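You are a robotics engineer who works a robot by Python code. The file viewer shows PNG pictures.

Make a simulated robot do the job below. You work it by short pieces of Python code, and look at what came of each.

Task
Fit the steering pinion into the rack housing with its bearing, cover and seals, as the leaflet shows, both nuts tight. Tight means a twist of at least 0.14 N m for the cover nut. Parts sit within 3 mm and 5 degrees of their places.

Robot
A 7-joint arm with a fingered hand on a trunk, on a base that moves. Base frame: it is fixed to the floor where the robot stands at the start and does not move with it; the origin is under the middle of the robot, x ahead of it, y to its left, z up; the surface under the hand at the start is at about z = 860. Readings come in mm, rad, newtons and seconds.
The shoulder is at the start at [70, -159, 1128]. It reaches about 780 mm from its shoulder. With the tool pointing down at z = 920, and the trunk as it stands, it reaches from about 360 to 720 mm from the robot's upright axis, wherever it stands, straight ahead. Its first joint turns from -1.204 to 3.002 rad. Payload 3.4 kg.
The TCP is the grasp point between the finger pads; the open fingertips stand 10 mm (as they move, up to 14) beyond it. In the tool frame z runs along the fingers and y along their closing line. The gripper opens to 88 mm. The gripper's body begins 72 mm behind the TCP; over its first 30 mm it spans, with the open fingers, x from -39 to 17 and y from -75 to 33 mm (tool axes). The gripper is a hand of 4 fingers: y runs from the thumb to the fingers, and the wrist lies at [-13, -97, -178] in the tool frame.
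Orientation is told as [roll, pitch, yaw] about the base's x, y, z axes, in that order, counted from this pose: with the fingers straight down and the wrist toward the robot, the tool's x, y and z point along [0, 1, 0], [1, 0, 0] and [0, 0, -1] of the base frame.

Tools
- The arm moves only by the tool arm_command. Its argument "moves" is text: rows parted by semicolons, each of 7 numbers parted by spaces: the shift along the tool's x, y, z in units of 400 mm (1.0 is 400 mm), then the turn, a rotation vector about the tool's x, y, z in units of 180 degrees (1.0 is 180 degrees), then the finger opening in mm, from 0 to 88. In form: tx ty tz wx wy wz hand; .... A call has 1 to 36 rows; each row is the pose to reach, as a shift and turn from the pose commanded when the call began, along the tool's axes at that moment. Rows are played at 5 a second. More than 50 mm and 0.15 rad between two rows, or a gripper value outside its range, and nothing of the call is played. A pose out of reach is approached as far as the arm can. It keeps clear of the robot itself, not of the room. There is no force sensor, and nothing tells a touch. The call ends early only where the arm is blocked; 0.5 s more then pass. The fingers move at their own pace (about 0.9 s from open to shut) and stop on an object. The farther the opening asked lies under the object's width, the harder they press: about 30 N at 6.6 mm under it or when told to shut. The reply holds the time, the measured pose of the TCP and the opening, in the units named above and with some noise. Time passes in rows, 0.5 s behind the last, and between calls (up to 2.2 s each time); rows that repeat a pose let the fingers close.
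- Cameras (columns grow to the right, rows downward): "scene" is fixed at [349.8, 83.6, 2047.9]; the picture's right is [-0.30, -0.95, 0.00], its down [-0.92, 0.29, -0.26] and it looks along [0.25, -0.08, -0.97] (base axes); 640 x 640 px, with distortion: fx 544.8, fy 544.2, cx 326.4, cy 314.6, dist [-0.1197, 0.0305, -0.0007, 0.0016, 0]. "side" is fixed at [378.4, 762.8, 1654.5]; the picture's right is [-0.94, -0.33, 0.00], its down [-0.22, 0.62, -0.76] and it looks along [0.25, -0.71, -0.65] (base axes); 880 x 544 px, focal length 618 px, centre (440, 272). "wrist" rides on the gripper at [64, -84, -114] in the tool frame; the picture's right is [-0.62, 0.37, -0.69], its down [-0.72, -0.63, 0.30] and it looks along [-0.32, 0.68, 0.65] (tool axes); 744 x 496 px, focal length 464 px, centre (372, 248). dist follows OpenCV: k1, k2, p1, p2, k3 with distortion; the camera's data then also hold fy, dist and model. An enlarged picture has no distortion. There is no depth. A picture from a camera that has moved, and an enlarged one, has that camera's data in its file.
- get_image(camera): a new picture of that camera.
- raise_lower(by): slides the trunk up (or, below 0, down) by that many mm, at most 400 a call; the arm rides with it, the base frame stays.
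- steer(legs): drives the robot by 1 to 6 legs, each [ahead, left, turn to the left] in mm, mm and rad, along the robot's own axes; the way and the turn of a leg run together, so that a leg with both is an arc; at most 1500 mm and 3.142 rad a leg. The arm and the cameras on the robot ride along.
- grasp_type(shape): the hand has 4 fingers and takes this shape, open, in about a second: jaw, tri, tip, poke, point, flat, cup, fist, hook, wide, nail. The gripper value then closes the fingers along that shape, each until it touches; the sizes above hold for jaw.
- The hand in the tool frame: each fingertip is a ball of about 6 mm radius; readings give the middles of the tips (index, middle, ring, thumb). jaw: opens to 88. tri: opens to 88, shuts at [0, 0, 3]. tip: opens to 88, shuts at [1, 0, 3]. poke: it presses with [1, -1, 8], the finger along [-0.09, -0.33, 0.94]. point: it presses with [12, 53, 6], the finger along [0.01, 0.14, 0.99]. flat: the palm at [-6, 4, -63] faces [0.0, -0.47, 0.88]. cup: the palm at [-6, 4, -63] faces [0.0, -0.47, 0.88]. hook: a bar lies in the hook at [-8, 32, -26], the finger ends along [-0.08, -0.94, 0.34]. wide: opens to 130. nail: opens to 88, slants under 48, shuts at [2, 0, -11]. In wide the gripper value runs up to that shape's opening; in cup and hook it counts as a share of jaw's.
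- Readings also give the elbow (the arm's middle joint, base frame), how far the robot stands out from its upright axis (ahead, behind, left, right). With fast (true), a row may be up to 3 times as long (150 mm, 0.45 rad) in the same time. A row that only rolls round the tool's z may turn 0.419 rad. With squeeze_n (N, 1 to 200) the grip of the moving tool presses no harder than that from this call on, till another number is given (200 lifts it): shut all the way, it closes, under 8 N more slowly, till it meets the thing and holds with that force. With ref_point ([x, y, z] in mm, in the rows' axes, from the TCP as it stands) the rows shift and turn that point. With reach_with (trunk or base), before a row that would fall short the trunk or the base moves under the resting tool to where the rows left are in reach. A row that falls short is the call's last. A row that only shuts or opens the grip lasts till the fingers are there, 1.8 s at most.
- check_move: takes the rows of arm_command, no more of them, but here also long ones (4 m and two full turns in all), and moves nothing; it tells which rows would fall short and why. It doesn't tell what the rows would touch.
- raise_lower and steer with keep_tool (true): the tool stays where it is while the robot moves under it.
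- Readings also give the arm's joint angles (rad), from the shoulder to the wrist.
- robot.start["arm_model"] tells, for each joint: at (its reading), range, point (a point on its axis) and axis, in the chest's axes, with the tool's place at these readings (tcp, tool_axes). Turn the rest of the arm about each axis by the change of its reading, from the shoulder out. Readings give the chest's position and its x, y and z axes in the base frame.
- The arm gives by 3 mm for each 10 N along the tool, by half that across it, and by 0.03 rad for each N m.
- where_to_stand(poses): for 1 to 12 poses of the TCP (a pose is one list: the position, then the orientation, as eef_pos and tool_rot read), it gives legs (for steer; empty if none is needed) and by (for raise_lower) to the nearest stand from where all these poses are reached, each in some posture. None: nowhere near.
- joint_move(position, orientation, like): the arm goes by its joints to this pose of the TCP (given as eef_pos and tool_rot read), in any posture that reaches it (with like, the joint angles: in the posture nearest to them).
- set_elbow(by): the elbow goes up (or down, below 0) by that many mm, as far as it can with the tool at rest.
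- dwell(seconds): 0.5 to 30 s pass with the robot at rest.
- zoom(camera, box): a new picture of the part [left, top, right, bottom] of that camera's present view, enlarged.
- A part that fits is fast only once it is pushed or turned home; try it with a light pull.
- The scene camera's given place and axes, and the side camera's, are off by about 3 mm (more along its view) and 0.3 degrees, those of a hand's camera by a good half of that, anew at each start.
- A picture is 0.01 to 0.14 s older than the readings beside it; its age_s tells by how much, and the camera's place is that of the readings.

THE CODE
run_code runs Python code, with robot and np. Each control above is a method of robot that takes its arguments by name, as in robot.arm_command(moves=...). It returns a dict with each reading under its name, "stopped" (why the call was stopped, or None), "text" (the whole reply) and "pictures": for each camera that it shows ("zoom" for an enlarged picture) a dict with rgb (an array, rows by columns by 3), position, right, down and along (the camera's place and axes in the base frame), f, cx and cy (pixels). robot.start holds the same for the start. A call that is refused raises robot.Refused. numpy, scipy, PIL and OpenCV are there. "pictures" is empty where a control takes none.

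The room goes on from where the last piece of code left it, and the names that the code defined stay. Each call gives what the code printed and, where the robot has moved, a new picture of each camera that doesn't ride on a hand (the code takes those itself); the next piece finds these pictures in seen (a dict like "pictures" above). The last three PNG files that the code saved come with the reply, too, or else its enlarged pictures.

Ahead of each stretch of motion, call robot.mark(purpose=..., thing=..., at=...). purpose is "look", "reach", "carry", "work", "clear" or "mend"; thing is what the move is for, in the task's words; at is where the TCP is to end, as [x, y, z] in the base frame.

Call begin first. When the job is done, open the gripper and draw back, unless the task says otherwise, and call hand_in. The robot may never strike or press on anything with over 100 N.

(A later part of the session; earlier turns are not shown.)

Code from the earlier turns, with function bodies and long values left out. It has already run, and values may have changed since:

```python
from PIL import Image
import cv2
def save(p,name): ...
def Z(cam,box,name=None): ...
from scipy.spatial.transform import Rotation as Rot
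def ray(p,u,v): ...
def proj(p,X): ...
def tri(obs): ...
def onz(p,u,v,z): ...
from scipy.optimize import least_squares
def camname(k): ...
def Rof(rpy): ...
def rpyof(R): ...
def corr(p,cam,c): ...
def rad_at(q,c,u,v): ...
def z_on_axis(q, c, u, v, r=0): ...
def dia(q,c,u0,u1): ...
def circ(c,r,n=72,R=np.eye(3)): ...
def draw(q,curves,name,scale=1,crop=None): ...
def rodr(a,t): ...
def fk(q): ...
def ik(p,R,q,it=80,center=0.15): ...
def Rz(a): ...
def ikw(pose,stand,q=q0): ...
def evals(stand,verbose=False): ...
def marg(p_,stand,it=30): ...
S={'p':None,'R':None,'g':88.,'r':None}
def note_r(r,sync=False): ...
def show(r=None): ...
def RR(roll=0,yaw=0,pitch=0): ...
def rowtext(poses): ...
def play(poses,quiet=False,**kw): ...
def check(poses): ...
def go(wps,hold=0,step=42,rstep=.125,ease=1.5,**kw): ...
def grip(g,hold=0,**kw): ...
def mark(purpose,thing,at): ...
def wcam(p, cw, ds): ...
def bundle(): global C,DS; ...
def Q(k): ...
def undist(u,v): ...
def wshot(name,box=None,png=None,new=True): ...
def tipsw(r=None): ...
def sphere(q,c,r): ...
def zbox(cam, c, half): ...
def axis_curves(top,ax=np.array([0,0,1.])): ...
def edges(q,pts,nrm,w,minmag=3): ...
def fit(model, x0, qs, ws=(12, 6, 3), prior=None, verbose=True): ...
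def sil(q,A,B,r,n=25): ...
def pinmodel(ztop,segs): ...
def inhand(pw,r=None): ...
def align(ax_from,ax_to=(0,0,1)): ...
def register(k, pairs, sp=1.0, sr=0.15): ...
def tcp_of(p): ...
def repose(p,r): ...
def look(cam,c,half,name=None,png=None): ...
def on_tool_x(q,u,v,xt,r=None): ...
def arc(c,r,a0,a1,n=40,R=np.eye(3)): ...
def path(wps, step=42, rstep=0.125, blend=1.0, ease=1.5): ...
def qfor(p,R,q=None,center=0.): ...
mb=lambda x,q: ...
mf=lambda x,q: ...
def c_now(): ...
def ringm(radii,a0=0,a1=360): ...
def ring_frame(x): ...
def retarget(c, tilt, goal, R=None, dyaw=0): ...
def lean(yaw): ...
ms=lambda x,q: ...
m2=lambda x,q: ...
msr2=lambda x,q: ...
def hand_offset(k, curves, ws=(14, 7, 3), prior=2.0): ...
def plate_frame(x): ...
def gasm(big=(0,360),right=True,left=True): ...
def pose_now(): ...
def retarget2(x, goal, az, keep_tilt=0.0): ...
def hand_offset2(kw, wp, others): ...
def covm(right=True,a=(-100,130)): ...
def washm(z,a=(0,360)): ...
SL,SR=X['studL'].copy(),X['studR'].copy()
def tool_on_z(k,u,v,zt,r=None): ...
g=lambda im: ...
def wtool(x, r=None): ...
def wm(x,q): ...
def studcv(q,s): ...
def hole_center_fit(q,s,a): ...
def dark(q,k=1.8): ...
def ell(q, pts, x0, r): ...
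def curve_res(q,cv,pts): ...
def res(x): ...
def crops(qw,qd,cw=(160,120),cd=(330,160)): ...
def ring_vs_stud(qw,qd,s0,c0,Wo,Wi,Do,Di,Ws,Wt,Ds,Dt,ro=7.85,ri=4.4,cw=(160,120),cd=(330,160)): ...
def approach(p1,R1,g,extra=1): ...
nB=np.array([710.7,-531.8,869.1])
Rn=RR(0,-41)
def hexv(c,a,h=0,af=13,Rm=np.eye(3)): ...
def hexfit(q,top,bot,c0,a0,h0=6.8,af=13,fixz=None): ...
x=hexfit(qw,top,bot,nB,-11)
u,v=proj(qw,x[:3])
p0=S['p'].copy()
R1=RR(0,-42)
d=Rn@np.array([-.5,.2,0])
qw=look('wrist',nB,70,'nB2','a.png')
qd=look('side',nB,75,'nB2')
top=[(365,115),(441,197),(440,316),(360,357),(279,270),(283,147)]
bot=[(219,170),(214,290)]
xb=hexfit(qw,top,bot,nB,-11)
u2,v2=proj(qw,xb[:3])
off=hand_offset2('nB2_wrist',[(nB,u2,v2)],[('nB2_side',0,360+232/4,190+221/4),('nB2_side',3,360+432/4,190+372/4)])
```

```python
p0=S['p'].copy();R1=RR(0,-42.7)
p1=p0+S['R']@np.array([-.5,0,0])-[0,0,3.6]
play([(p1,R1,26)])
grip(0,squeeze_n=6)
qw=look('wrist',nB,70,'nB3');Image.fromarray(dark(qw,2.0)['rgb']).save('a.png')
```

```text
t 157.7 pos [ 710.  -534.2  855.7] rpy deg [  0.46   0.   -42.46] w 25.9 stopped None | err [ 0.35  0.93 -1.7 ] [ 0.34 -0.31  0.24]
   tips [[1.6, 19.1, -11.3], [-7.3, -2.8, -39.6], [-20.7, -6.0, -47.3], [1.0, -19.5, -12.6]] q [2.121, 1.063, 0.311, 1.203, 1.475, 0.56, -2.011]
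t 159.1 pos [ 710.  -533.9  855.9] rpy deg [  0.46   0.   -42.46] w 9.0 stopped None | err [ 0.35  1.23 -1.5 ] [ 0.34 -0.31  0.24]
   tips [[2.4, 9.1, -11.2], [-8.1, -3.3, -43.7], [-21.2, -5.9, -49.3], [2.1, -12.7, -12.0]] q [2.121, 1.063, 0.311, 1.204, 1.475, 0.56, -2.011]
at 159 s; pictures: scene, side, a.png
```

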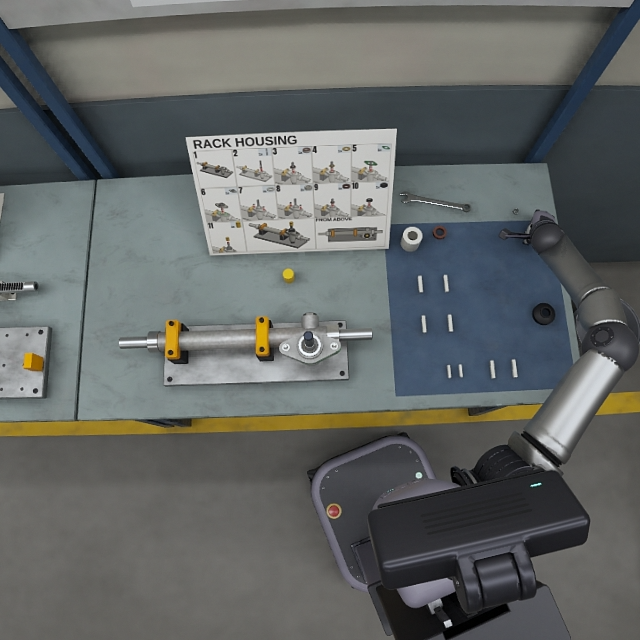

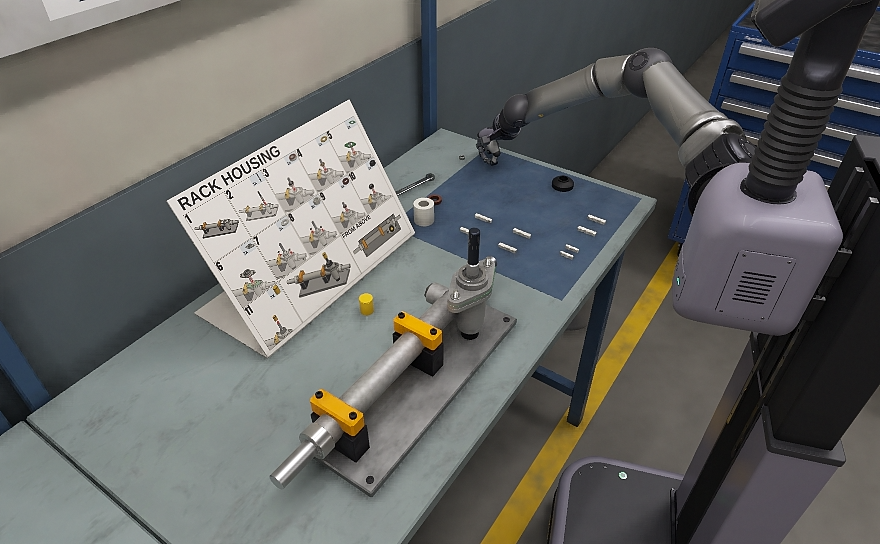

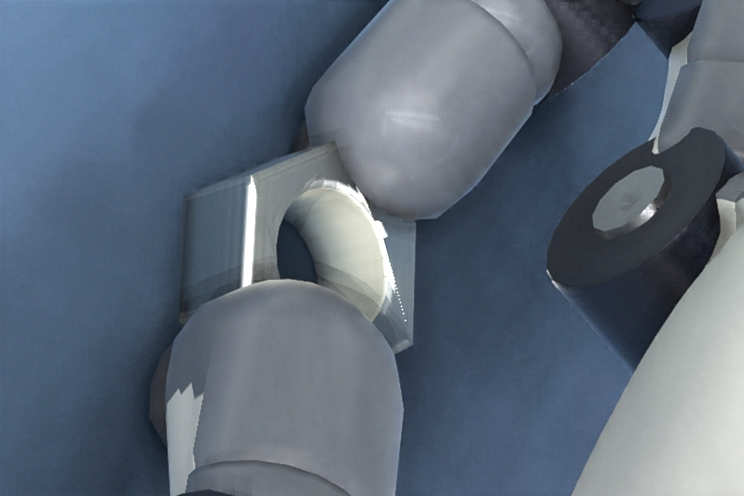

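```python
top=[(335,141),(416,221),(413,345),(250,175)];bot=[(183,196),(178,322)]
r=S['r'];c0=np.array(r['eef_pos'])+Rof(r['tool_rot'])@np.array([2.2,-1.8,-10.5])
xb=hexfit(qw,top,bot,c0,-12.7,h0=6);print(inhand(xb[:3]))
u2,v2=proj(qw,xb[:3])
for zt in (-12,-11,-10,-9): print(zt,tool_on_z('nB3_wrist',u2,v2,zt))
NT=np.array([2.2,-1.8,-10.3])
R1=RR(0,33)
pH=np.r_[(SR-R1@NT)[:2]+[1.0,0.3],1015]
p0=S['p'].copy()
mark('carry','cover nut',pH-[0,0,12])
ps=[(p0+[0,0,z],S['R'],0) for z in (6,14)]
Ssave=dict(S);S['p']=ps[-1][0]
ps+=path([(p0+[-3,8,50],None,0,24),(np.array([640,-300,1000.]),RR(0,-10),0),(pH+[-8,-60,22],RR(0,27),0),(pH+[0,-8,14],R1,0,24),(pH,R1,0,14)],step=36,rstep=.11,ease=2)
S.update(Ssave);print(len(ps));check(ps)
play(ps)
qw=look('wrist',SR+[0,0,6],80,'n1');qd=look('side',SR+[0,0,6],30,'n1')
Image.fromarray(dark(qw,2.0)['rgb']).save('a.png');Image.fromarray(dark(qd,2.0)['rgb']).save('b.png')
```

```text
hex [ 709.77 -530.24  866.48  -12.54    6.03] rms 1.3185351777885321
[  2.63  -2.64 -10.56]
-12 [  3.5   -3.82 -12.  ]
-11 [  2.9  -3.  -11. ]
-10 [  2.3   -2.18 -10.  ]
-9 [ 1.69 -1.37 -9.  ]
23
every row is in reach
fingertips at the last pose, as now bent (base frame): [[569.0, 11.0, 1025.0], [565.0, -5.0, 1057.0], [570.0, -17.0, 1063.0], [552.0, -2.0, 1026.0]]
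t 164.4 pos [ 563.8    3.8 1014.2] rpy deg [ 0.11  0.   33.  ] w 7.8 stopped None | err [-0.09  0.19 -0.8 ] [0.1  0.06 0.  ]
   tips [[3.7, 8.3, -10.4], [-7.7, -1.0, -49.5], [-21.0, -3.8, -55.1], [2.1, -12.7, -12.0]] q [2.454, 0.588, 0.906, 2.225, 1.463, 0.738, -1.963]
at 164 s; pictures: scene, side, a.png, b.png
```

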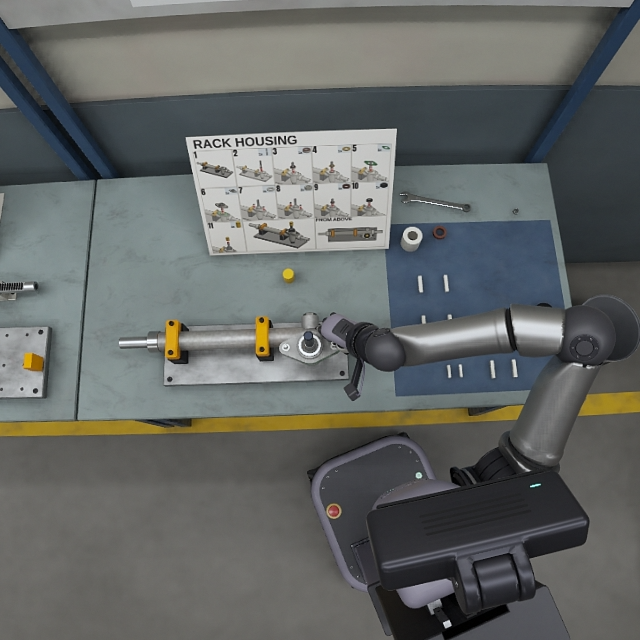

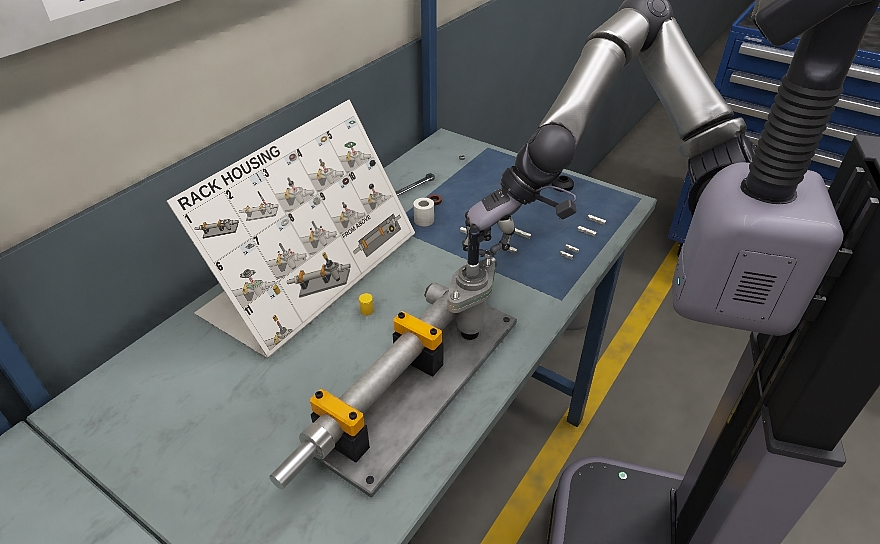

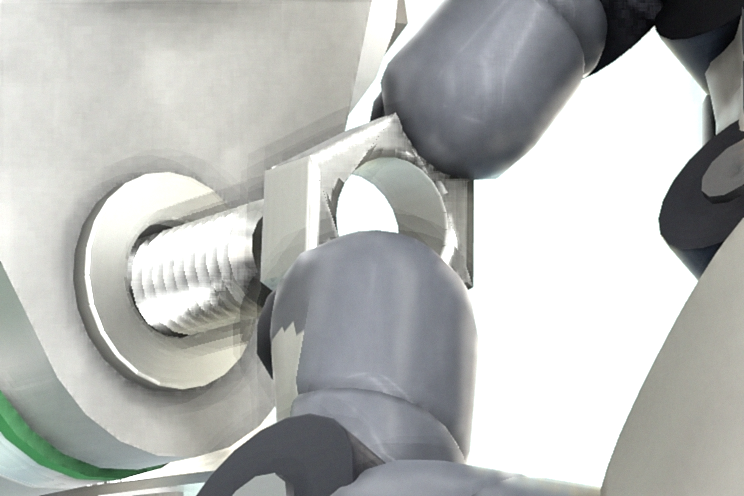

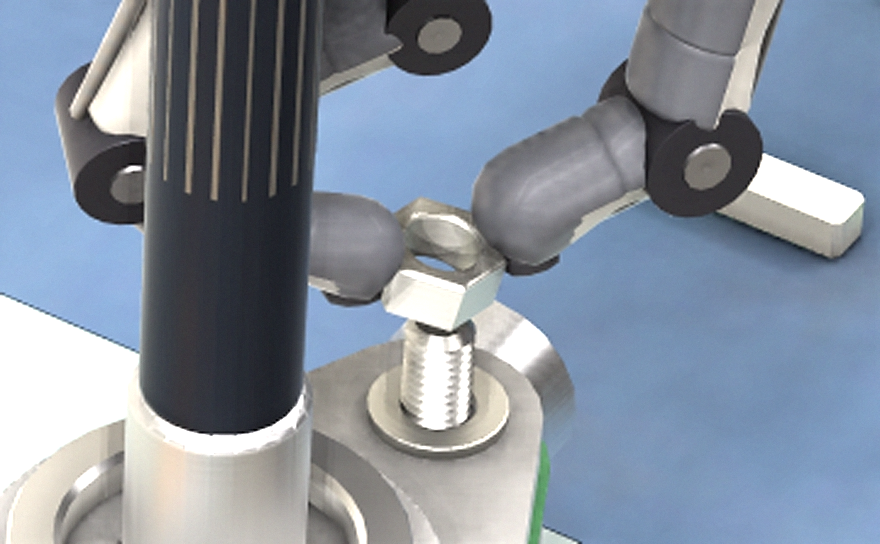

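```python
def big(q,box,s,name,gam=1.4):
    im=(255*(q['rgb'][box[1]:box[3],box[0]:box[2]]/255.)**(1/gam)).astype(np.uint8)
    Image.fromarray(cv2.resize(im,None,fx=s,fy=s,interpolation=cv2.INTER_CUBIC)).save(name)
big(qw,(220,70,520,330),3,'a.png');big(qd,(340,170,560,370),4,'b.png')
```

```text
at 164 s; pictures: a.png, b.png
```

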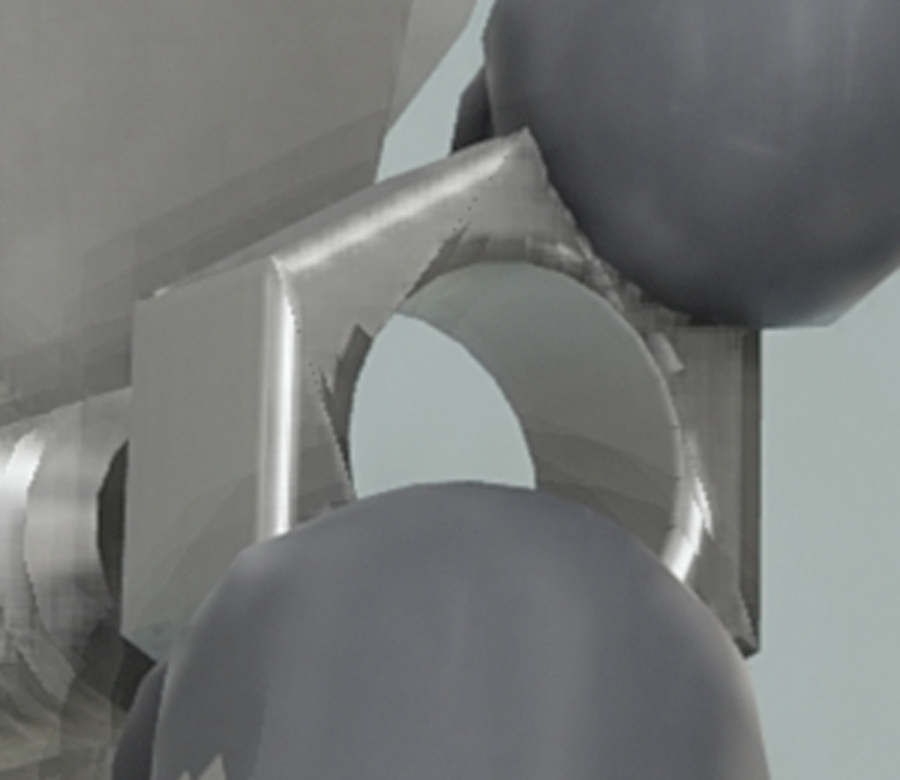

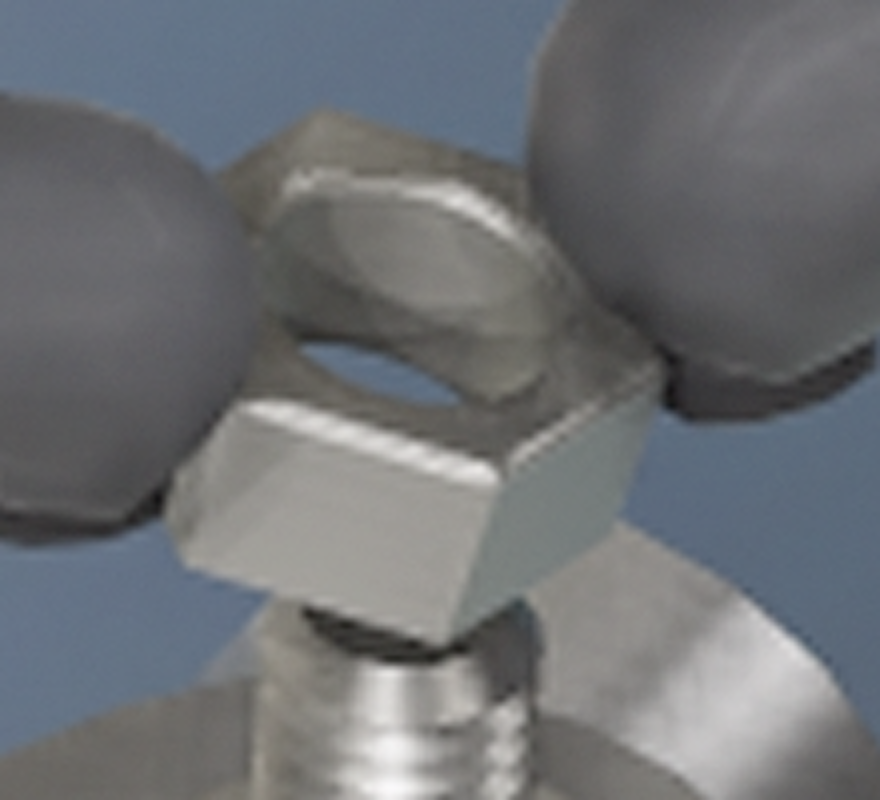

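```python
def nutR(x): return Rot.from_rotvec(np.radians([-x[4],x[3],0])).as_matrix()
def nutfit(obs,c0,a0,h=6.1,af=13,t0=(0,0)):
    # obs: (q,top pts,bottom pts); x = top centre, tilt toward +x,+y (deg), corner angle, shift of the first camera
    def res(x):
        r=[]
        for k,(q,top,bot) in enumerate(obs):
            sh=x[6:9] if k==0 and len(obs)>1 else 0
            pt=proj(q,hexv(x[:3]+sh,x[5],0,af,nutR(x)));pb=proj(q,hexv(x[:3]+sh,x[5],h,af,nutR(x)))
            for u in top: r+=list(pt[np.argmin(np.linalg.norm(pt-u,axis=1))]-u)
            for u in bot: r+=list(pb[np.argmin(np.linalg.norm(pb-u,axis=1))]-u)
        return np.r_[r,x[6:9]/2]
    best=None
    for da in (0,-15,15):
      for dc in ((0,0,0),(2,0,0),(-2,0,0),(0,2,0),(0,-2,0),(0,0,2),(0,0,-2)):
        so=least_squares(res,[*(np.array(c0)+dc),*t0,a0+da,0,0,0])
        if best is None or so.cost<best.cost: best=so
    print('nut',best.x,'rms',round(float(np.sqrt(np.mean(best.fun**2))),2));return best.x
def cr(pts,off,s): return [np.array(p)/s+off for p in pts]
ow=(qw,cr([(526,128),(758,653),(273,260)],(220,70),3),cr([(134,302),(122,633)],(220,70),3))
od=(qd,cr([(323,108),(664,372),(502,477),(243,403)],(340,170),4),cr([(443,647),(184,563),(612,530)],(340,170),4))
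c0=np.array(S['r']['eef_pos'])+S['R']@NT
xn=nutfit([ow,od],c0,63);xw=nutfit([ow],c0,63);xd=nutfit([od],c0,63)
for x_ in (xn,xw,xd): print('axis in tool',S['R'].T@nutR(x_)[:,2],'top in tool',inhand(x_[:3]+x_[6:9]))
def nutc(x,h=6.1,sh=0):
    a=hexv(x[:3]+sh,x[5],0,13,nutR(x));b=hexv(x[:3]+sh,x[5],h,13,nutR(x));return [np.vstack([a,a[:1]]),np.vstack([b,b[:1]])]
studc=lambda s,sh=0:[circ(s+sh,2.8),circ(s+sh-[0,0,1.2],4),circ(np.r_[s[:2],1001.3]+sh,8)]
draw(dark(qw,1.4),nutc(xn,sh=xn[6:9])+studc(SR,xn[6:9]),'a.png',scale=2,crop=(50,70,520,420));draw(dark(qd,1.4),nutc(xn)+studc(SR),'b.png',scale=3,crop=(340,170,560,470))
```

```text
nut [ 560.64    3.33 1022.9   -11.88   -0.67   67.02   -0.23    0.78   -0.52] rms 0.69
nut [ 560.3     4.11 1022.53  -11.1    -1.23   67.55    0.      0.      0.  ] rms 0.29
nut [ 561.35    0.34 1020.4   -11.91   -0.49   66.66    0.      0.      0.  ] rms 0.72
axis in tool [ 0.1  -0.18 -0.98] top in tool [ 2.12 -2.67 -8.17]
axis in tool [ 0.09 -0.17 -0.98] top in tool [ 2.18 -2.77 -8.32]
axis in tool [ 0.11 -0.18 -0.98] top in tool [-1.55 -3.94 -6.2 ]
at 164 s; pictures: a.png, b.png
```

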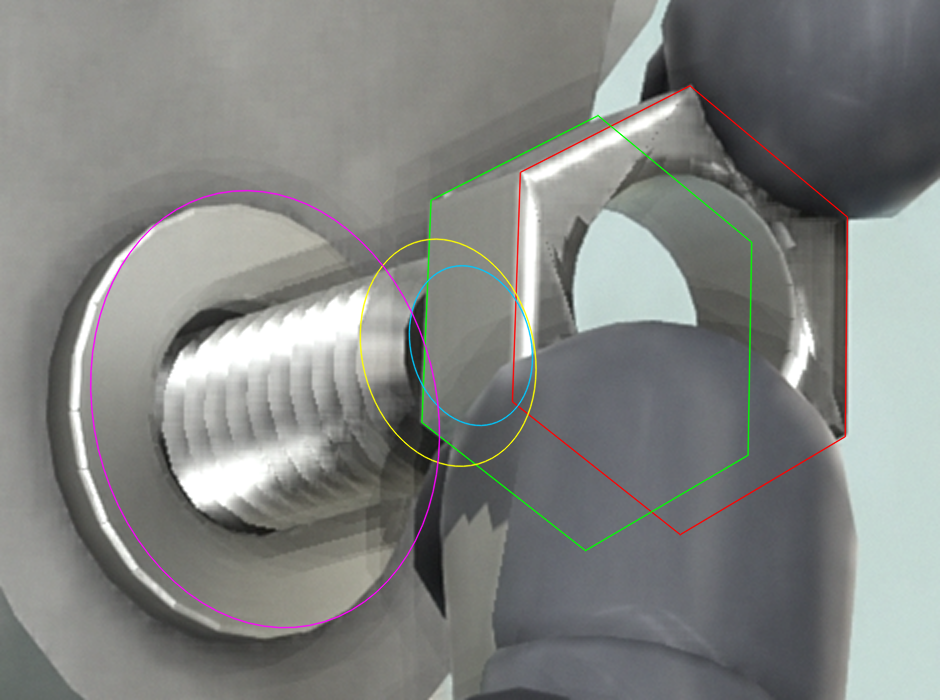

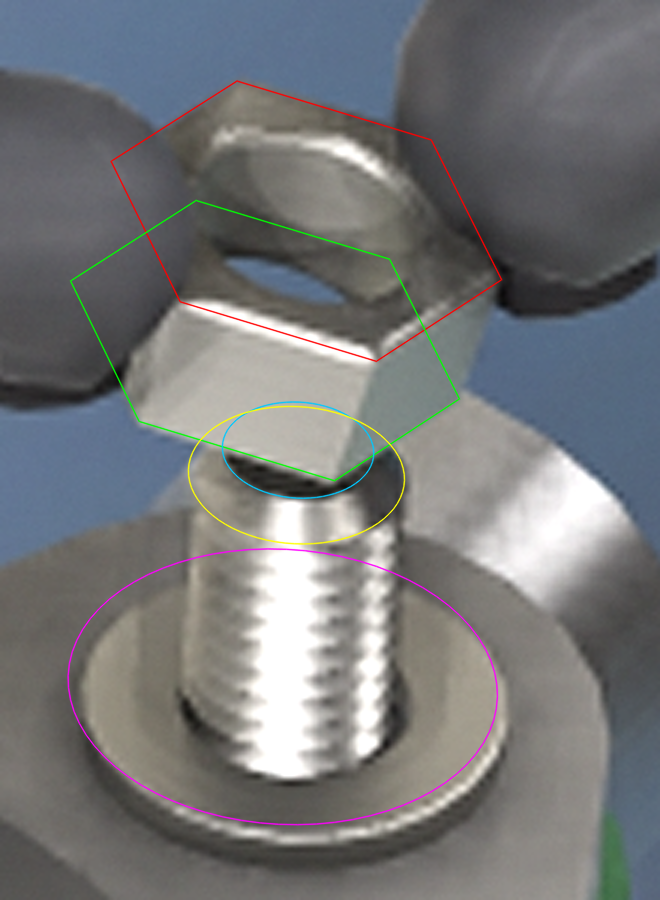

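```python
def level_to(x,goal,h=6.1,frac=1.0,dyaw=0):
    cb=x[:3]-nutR(x)[:,2]*h
    Rd=Rz(np.radians(dyaw))@Rot.from_rotvec(-frac*Rot.from_matrix(nutR(x)).as_rotvec()).as_matrix()
    tcp=np.array(S['r']['eef_pos'])*.5+(S['p']+[-0.3,-0.2,-1.0])*.5-x[6:9]*.5
    arm=tcp-cb
    return S['p']+(np.array(goal)+Rd@arm)-tcp,Rd@S['R']
xn2=xn.copy();xn2[3]=-11.5;xn2[4]=-.9
p1,R1=level_to(xn2,SR+[0,0,2.8]);print(p1,np.degrees(rpyof(R1)))
ps=path([(p1,R1,0)],rstep=.08,ease=1.5);check(ps);play(ps)
qw=look('wrist',SR+[0,0,4],70,'n2');qd=look('side',SR+[0,0,4],22,'n2')
big(qw,(0,0,744,496),1.5,'a.png');big(qd,(290,120,590,420),3,'b.png')
```

```text
[ 561.67    4.31 1013.26] [ 5.57 10.12 33.49]
every row is in reach
fingertips at the last pose, as now bent (base frame): [[568.0, 12.0, 1021.0], [575.0, -2.0, 1061.0], [580.0, -14.0, 1065.0], [552.0, -1.0, 1027.0]]
t 166.1 pos [ 561.8    4.2 1012.1] rpy deg [ 5.5  10.03 33.4 ] w 7.8 stopped None | err [ 0.13 -0.11 -1.16] [-0.   -0.11 -0.08]
   tips [[3.7, 8.3, -10.4], [-7.7, -1.0, -49.5], [-21.0, -3.8, -55.1], [2.1, -12.7, -12.0]] q [2.372, 0.588, 0.963, 2.082, 1.798, 0.812, -2.244]
at 166 s; pictures: scene, side, a.png, b.png
```

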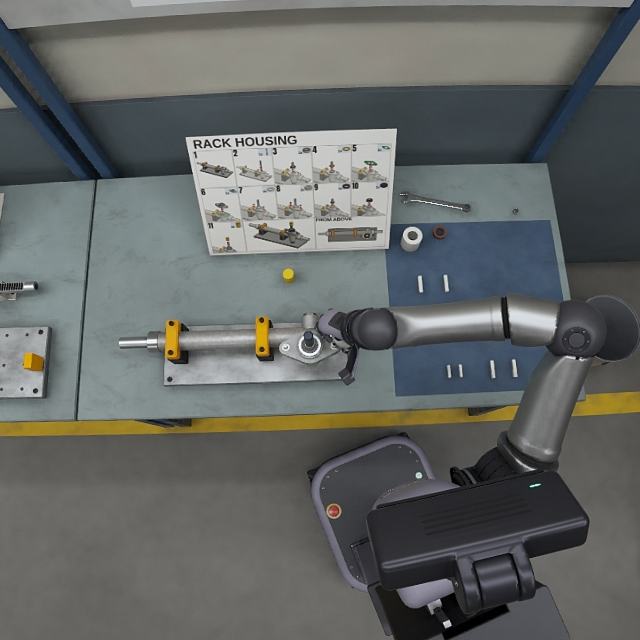

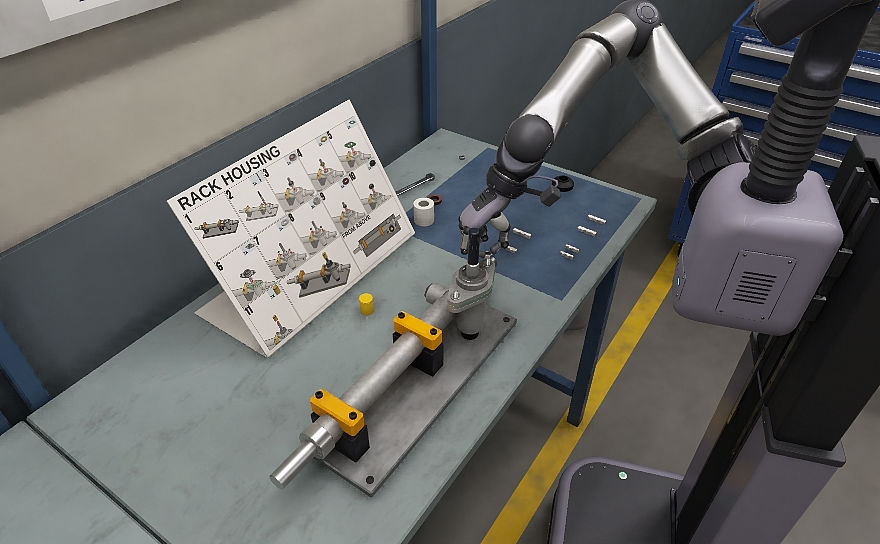

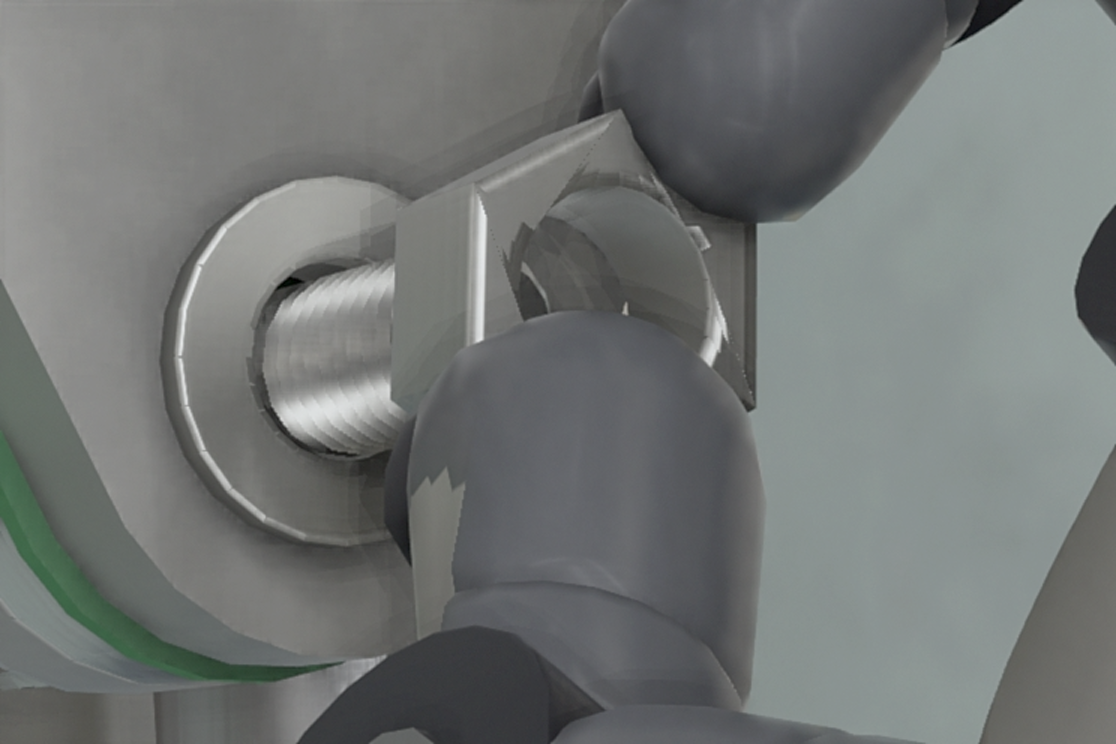

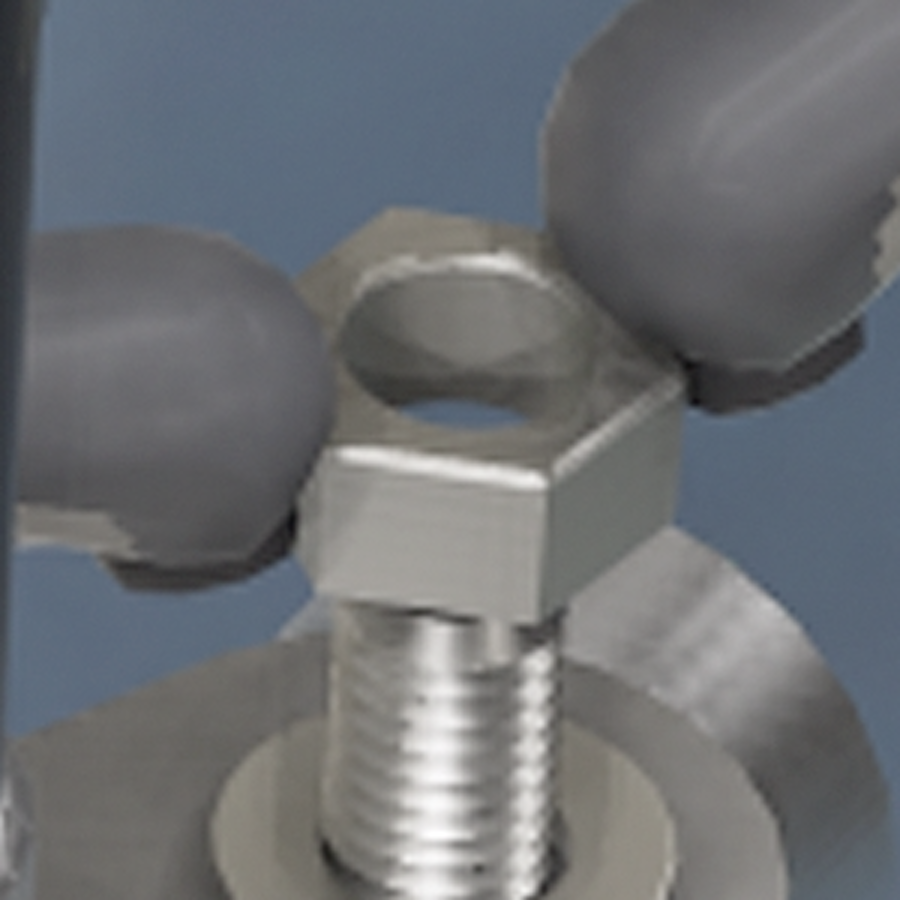

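```python
ow=(qw,cr([(620,108),(755,409),(474,184)],(0,0),1.5),cr([(397,208),(391,399)],(0,0),1.5))
od=(qd,cr([(390,205),(686,378),(548,480),(330,447)],(290,120),3),cr([(537,625),(314,592),(674,525)],(290,120),3))
xn=nutfit([ow,od],SR+[0,0,9],67)
def studsil(q,s,sh=0):
    d=s-q['position'];a=np.cross(d,[0,0,1.]);a/=np.linalg.norm(a)
    return [np.array([s+sh+k*3.9*a-[0,0,z] for z in (1.2,11.4)]) for k in (-1,1)]+[circ(np.r_[s[:2],1001.3]+sh,4.0)]
draw(dark(qw,1.4),nutc(xn,sh=xn[6:9])+studc(SR,xn[6:9])+studsil(qw,SR,xn[6:9]),'a.png',scale=2,crop=(80,50,550,400));draw(dark(qd,1.4),nutc(xn)+studc(SR)+studsil(qd,SR),'b.png',scale=3,crop=(330,170,560,470))
```

```text
nut [ 559.91    4.43 1022.57   -1.5     0.15   67.34    0.01    0.21   -1.66] rms 0.81
at 166 s; pictures: a.png, b.png
```

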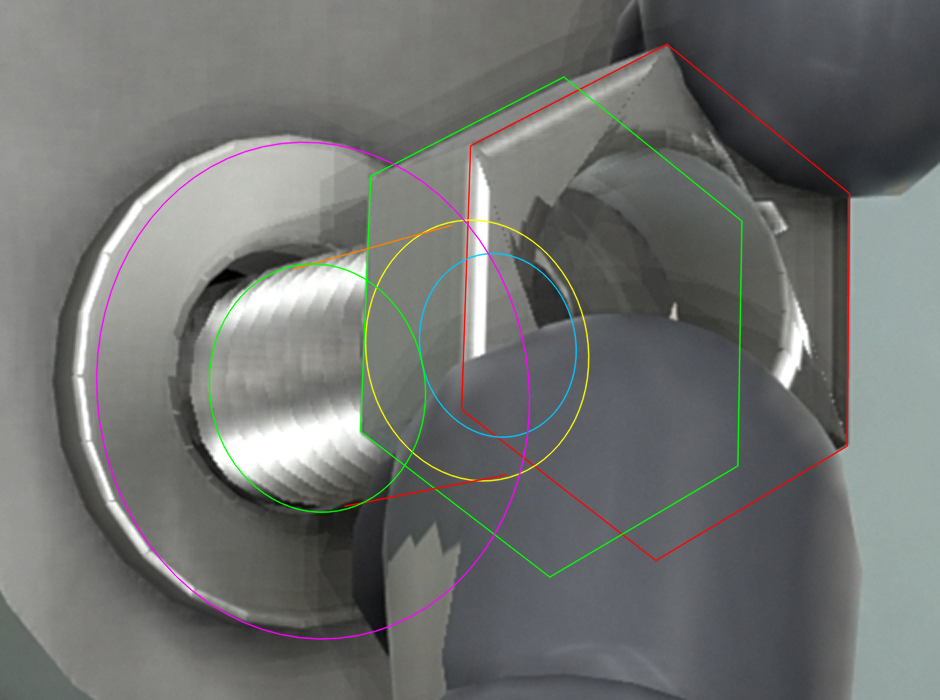

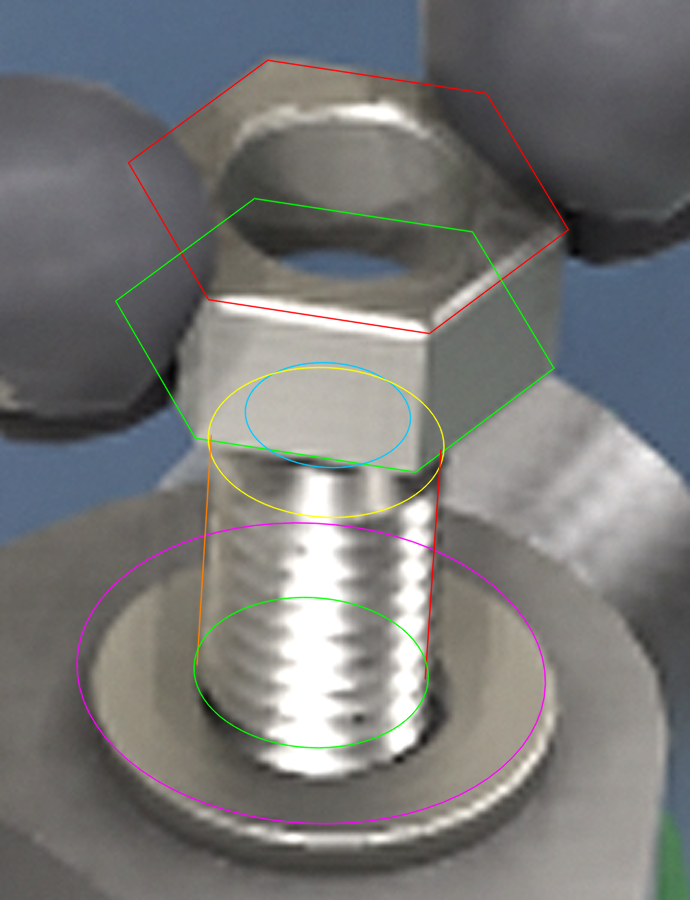

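```python
p0=S['p'].copy();d=np.array([.15,-.2,0])
play([(p0+d-[0,0,z],S['R'],0) for z in (2,4,5.6)])
qw=look('wrist',SR+[0,0,0],70,'n3');qd=look('side',SR+[0,0,0],22,'n3')
big(qw,(0,0,744,496),1.5,'a.png');big(qd,(290,120,590,420),3,'b.png')
```

```text
t 167.1 pos [ 561.7    3.7 1006. ] rpy deg [ 5.44 10.08 33.35] w 7.9 stopped None | err [-0.12 -0.41 -1.66] [-0.08 -0.1  -0.13]
   tips [[3.3, 8.4, -11.8], [-7.7, -1.0, -49.5], [-21.0, -3.8, -55.1], [2.6, -12.7, -12.0]] q [2.365, 0.588, 0.951, 2.093, 1.777, 0.798, -2.231]
at 167 s; pictures: scene, side, a.png, b.png
```

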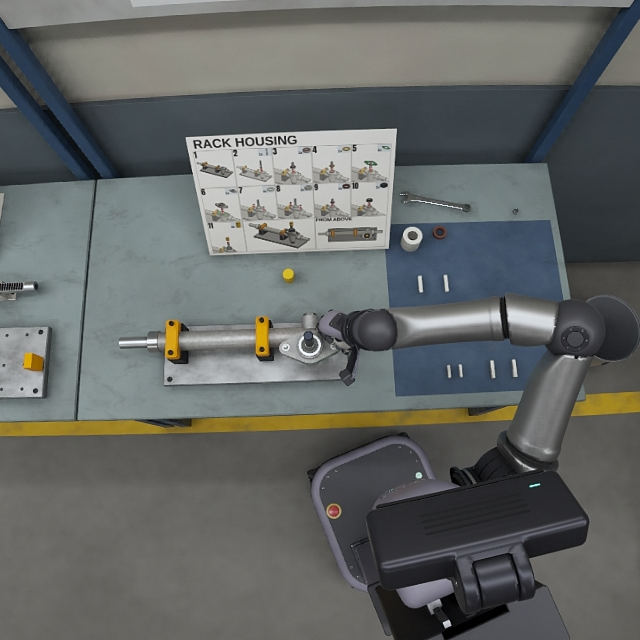

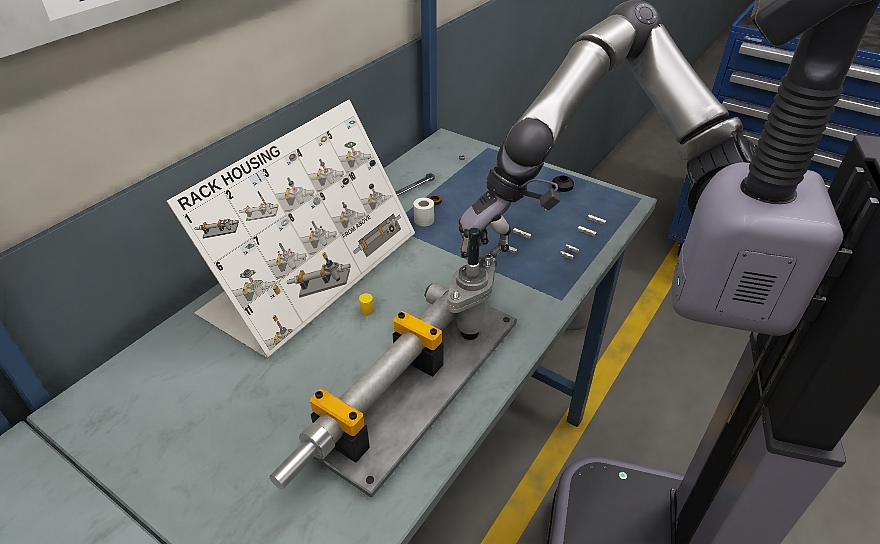

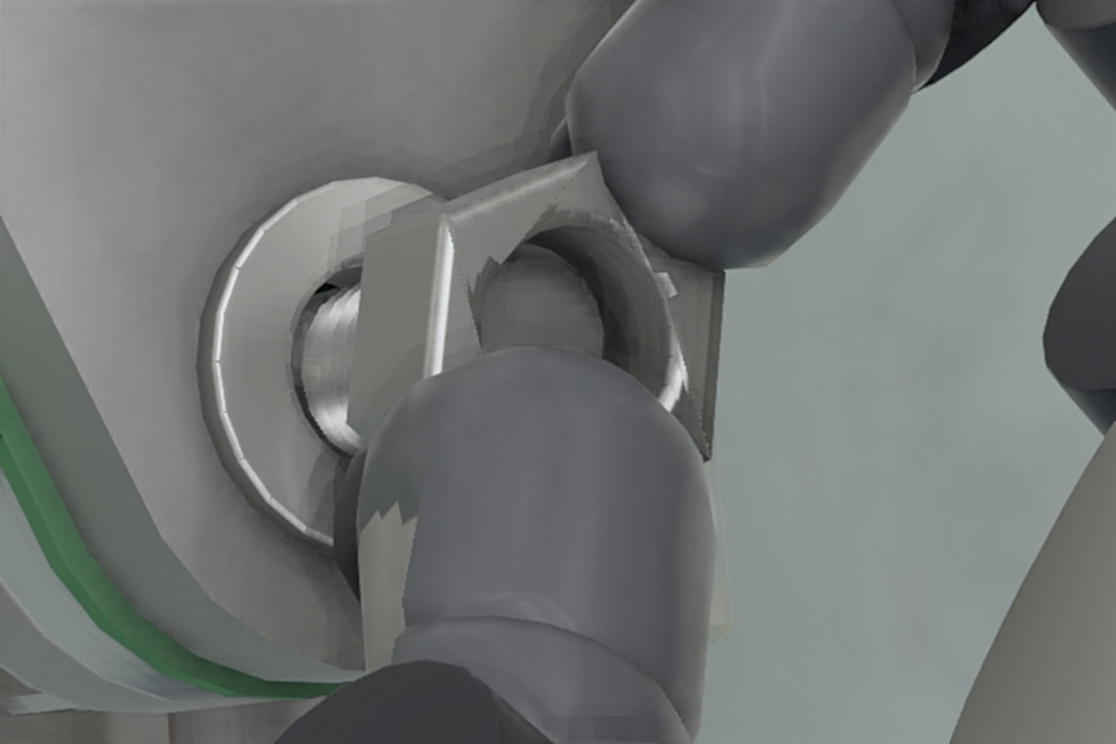

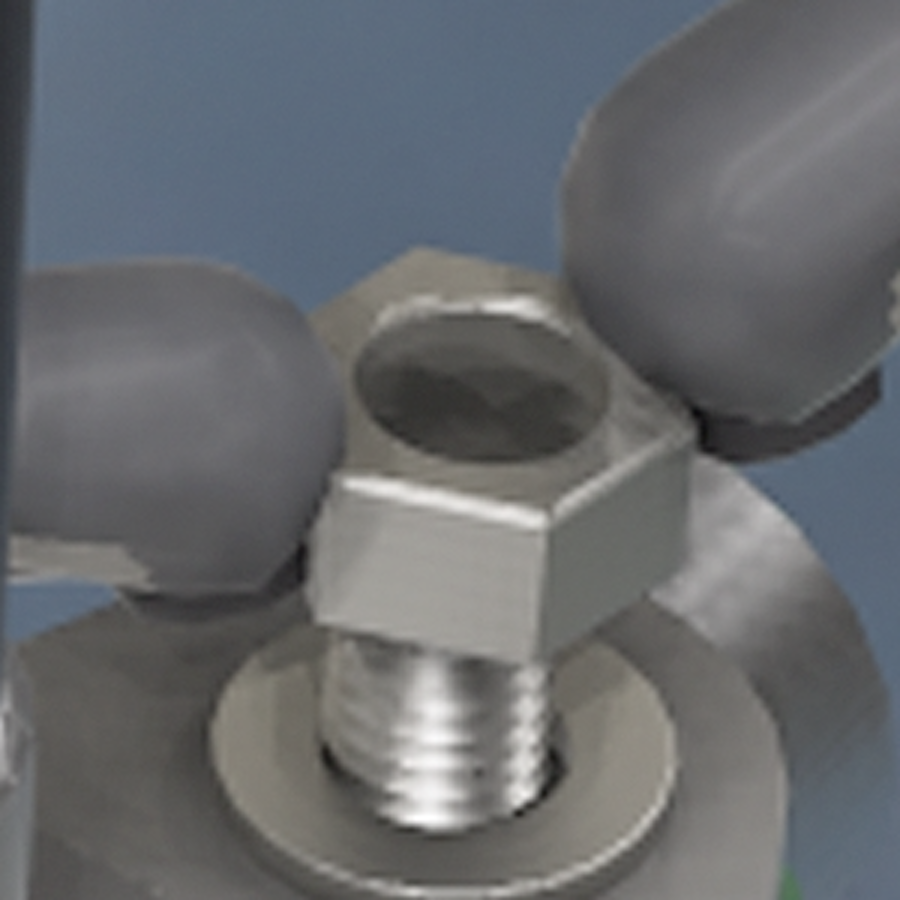

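```python
ow=(qw,cr([(596,150),(724,270),(709,461),(442,213)],(0,0),1.5),cr([(365,237),(347,422)],(0,0),1.5))
od=(qd,cr([(417,245),(696,430),(548,520),(337,478)],(290,120),3),cr([(538,668),(315,622),(686,566)],(290,120),3))
xn=nutfit([ow,od],SR+[0,0,4],64)
xd=nutfit([od],SR+[0,0,4],64)
def nut_on_stud(q,top,bot,stud,z0,a0,h=6.1,tilt=False):
    # nut on the stud's axis: height of its top, corner angle
    def mk(x): return np.r_[stud[0]+x[2],stud[1]+x[3],x[0],x[4],x[5],x[1]]
    def res(x):
        y=mk(x);pt=proj(q,hexv(y[:3],y[5],0,13,nutR(y)));pb=proj(q,hexv(y[:3],y[5],h,13,nutR(y)));r=[]
        for u in top: r+=list(pt[np.argmin(np.linalg.norm(pt-u,axis=1))]-u)
        for u in bot: r+=list(pb[np.argmin(np.linalg.norm(pb-u,axis=1))]-u)
        return np.r_[r,x[2:4]*8,x[4:6]*(.05 if tilt else 10)]
    best=min((least_squares(res,[z0+dz,a0+da,0,0,0,0]) for da in (0,-20,20) for dz in (0,-3,3)),key=lambda s:s.cost)
    print('z,ang,dx,dy,tilt',best.x,'rms',round(float(np.sqrt(np.mean(best.fun**2))),2));return mk(best.x)
y=nut_on_stud(*od,SR,1017,64,tilt=True)
```

```text
nut [ 559.23    3.88 1016.42   -1.48   -0.54   63.41    0.47    0.66   -1.69] rms 0.94
nut [ 558.13    8.48 1020.33   -1.61   -0.64   63.53    0.      0.      0.  ] rms 0.91
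z,ang,dx,dy,tilt [1016.47   63.76   -0.86   -0.2    -1.26   -0.44] rms 1.99
at 167 s; pictures: none, as the robot has not moved
```

```python
def screw(c,dang,dz,g,n=None,p0=None,R0=None,ease=True):
    p0=S['p'] if p0 is None else p0;R0=S['R'] if R0 is None else R0
    n=n or int(np.ceil(abs(dang)/7.6))+1
    t=np.arange(1,n+1)/n
    if ease and n>2:
        v=np.ones(n);v[0]=v[-1]=.5;t=np.cumsum(v)/v.sum()
    return [(c+Rz(np.radians(dang*s))@(p0-c)+[0,0,dz*s],Rz(np.radians(dang*s))@R0,g) for s in t]
NT=np.array([2.4,-2.6,-8.5])
cv_=S['p']+S['R']@NT;print(cv_)
ps=screw(cv_,-28,-2,0);mark('work','cover nut',ps[-1][0]);check(ps);play(ps)
qw=look('wrist',SR+[0,0,0],70,'n4');qd=look('side',SR+[0,0,0],22,'n4')
big(qw,(0,0,744,496),1.5,'a.png');big(qd,(290,120,590,420),3,'b.png')
```

```text
[ 560.1     4.85 1016.68]
every row is in reach
fingertips at the last pose, as now bent (base frame): [[571.0, 6.0, 1014.0], [570.0, -8.0, 1053.0], [569.0, -22.0, 1057.0], [550.0, 4.0, 1019.0]]
t 168.6 pos [ 561.5    4.3 1003.7] rpy deg [5.67 9.85 5.79] w 7.5 stopped None | err [ 0.23  0.91 -1.96] [ 0.13 -0.25  0.28]
   tips [[2.6, 7.3, -10.8], [-7.7, -1.0, -49.5], [-21.0, -3.8, -55.1], [2.0, -13.8, -11.0]] q [2.477, 0.45, 0.881, 2.138, 1.679, 0.874, -1.587]
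at 169 s; pictures: scene, side, a.png, b.png
```

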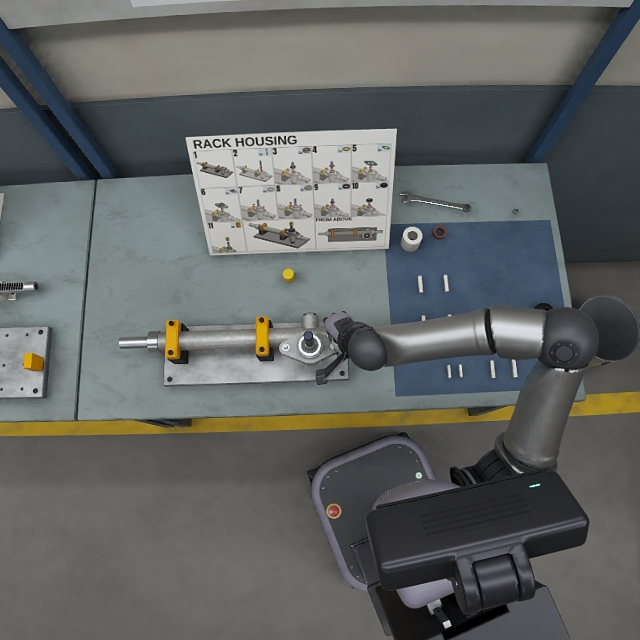

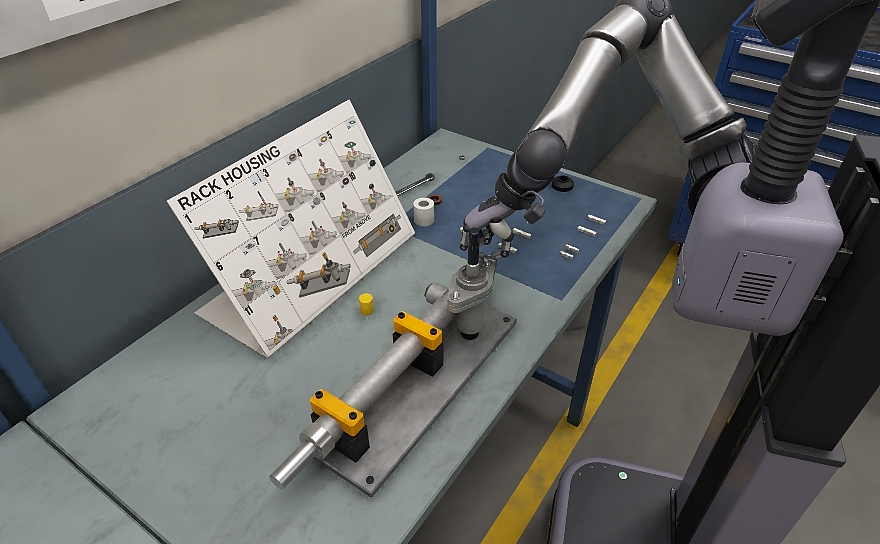

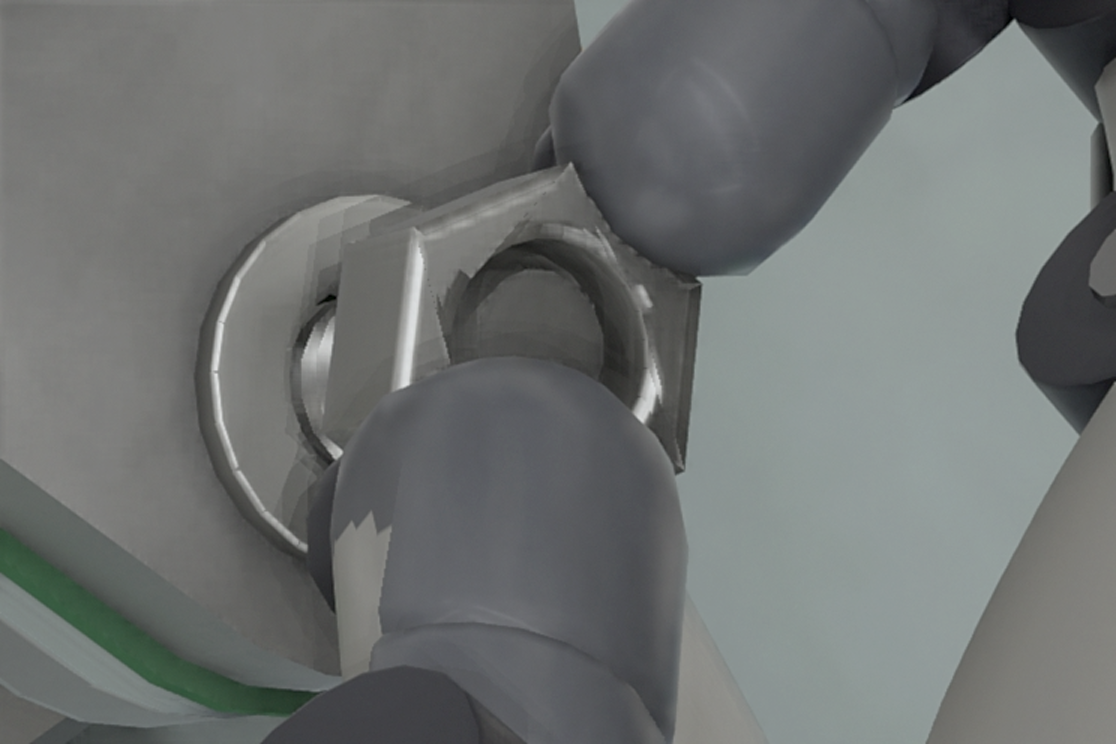

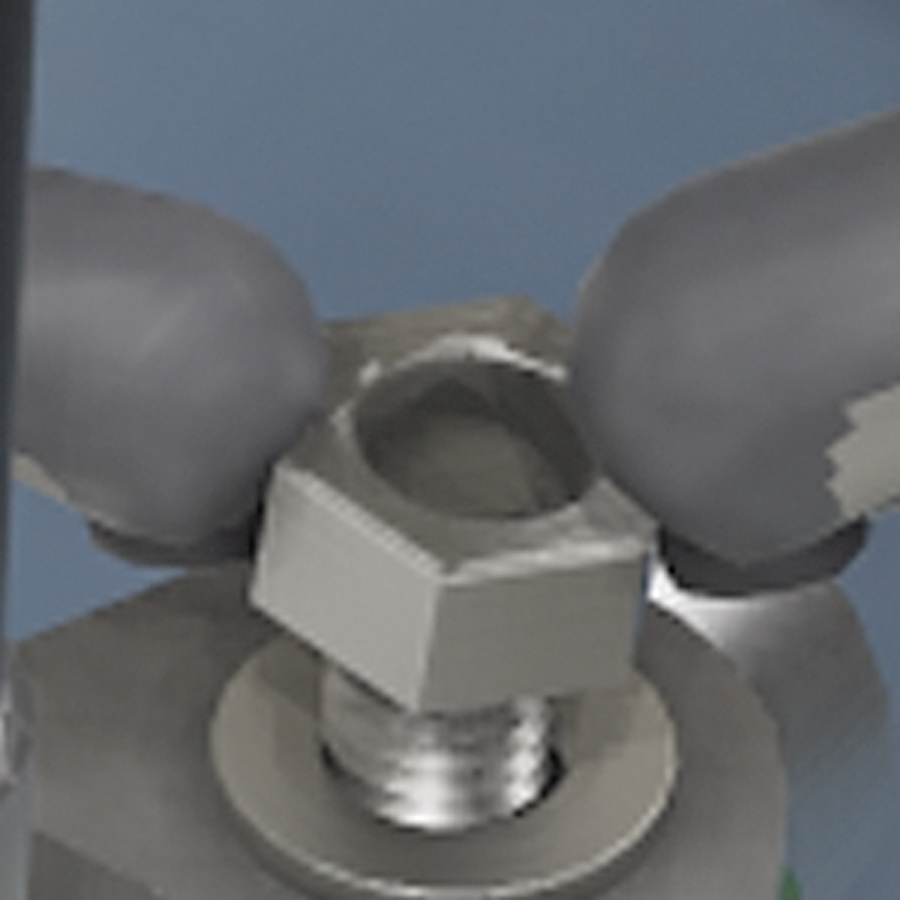

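```python
ow=(qw,cr([(570,162),(701,284),(682,473),(415,227)],(0,0),1.5),cr([(345,245),(322,428)],(0,0),1.5))
od=(qd,cr([(523,295),(655,538),(442,577),(279,465)],(290,120),3),cr([(418,715),(250,602),(632,675)],(290,120),3))
xn=nutfit([ow,od],SR+[0,0,2],34)
xd=nutfit([od],SR+[0,0,2],34);xw=nutfit([ow],SR+[0,0,2],34)
```

```text
nut [ 558.96    4.47 1014.79   -4.09    0.37   35.54    0.74    1.04   -2.7 ] rms 1.01
nut [ 557.27   11.56 1020.82   -3.97    0.32   35.96    0.      0.      0.  ] rms 0.92
nut [ 559.78    5.45 1011.9    -4.71    0.63   35.42    0.      0.      0.  ] rms 0.7
at 169 s; pictures: none, as the robot has not moved
```

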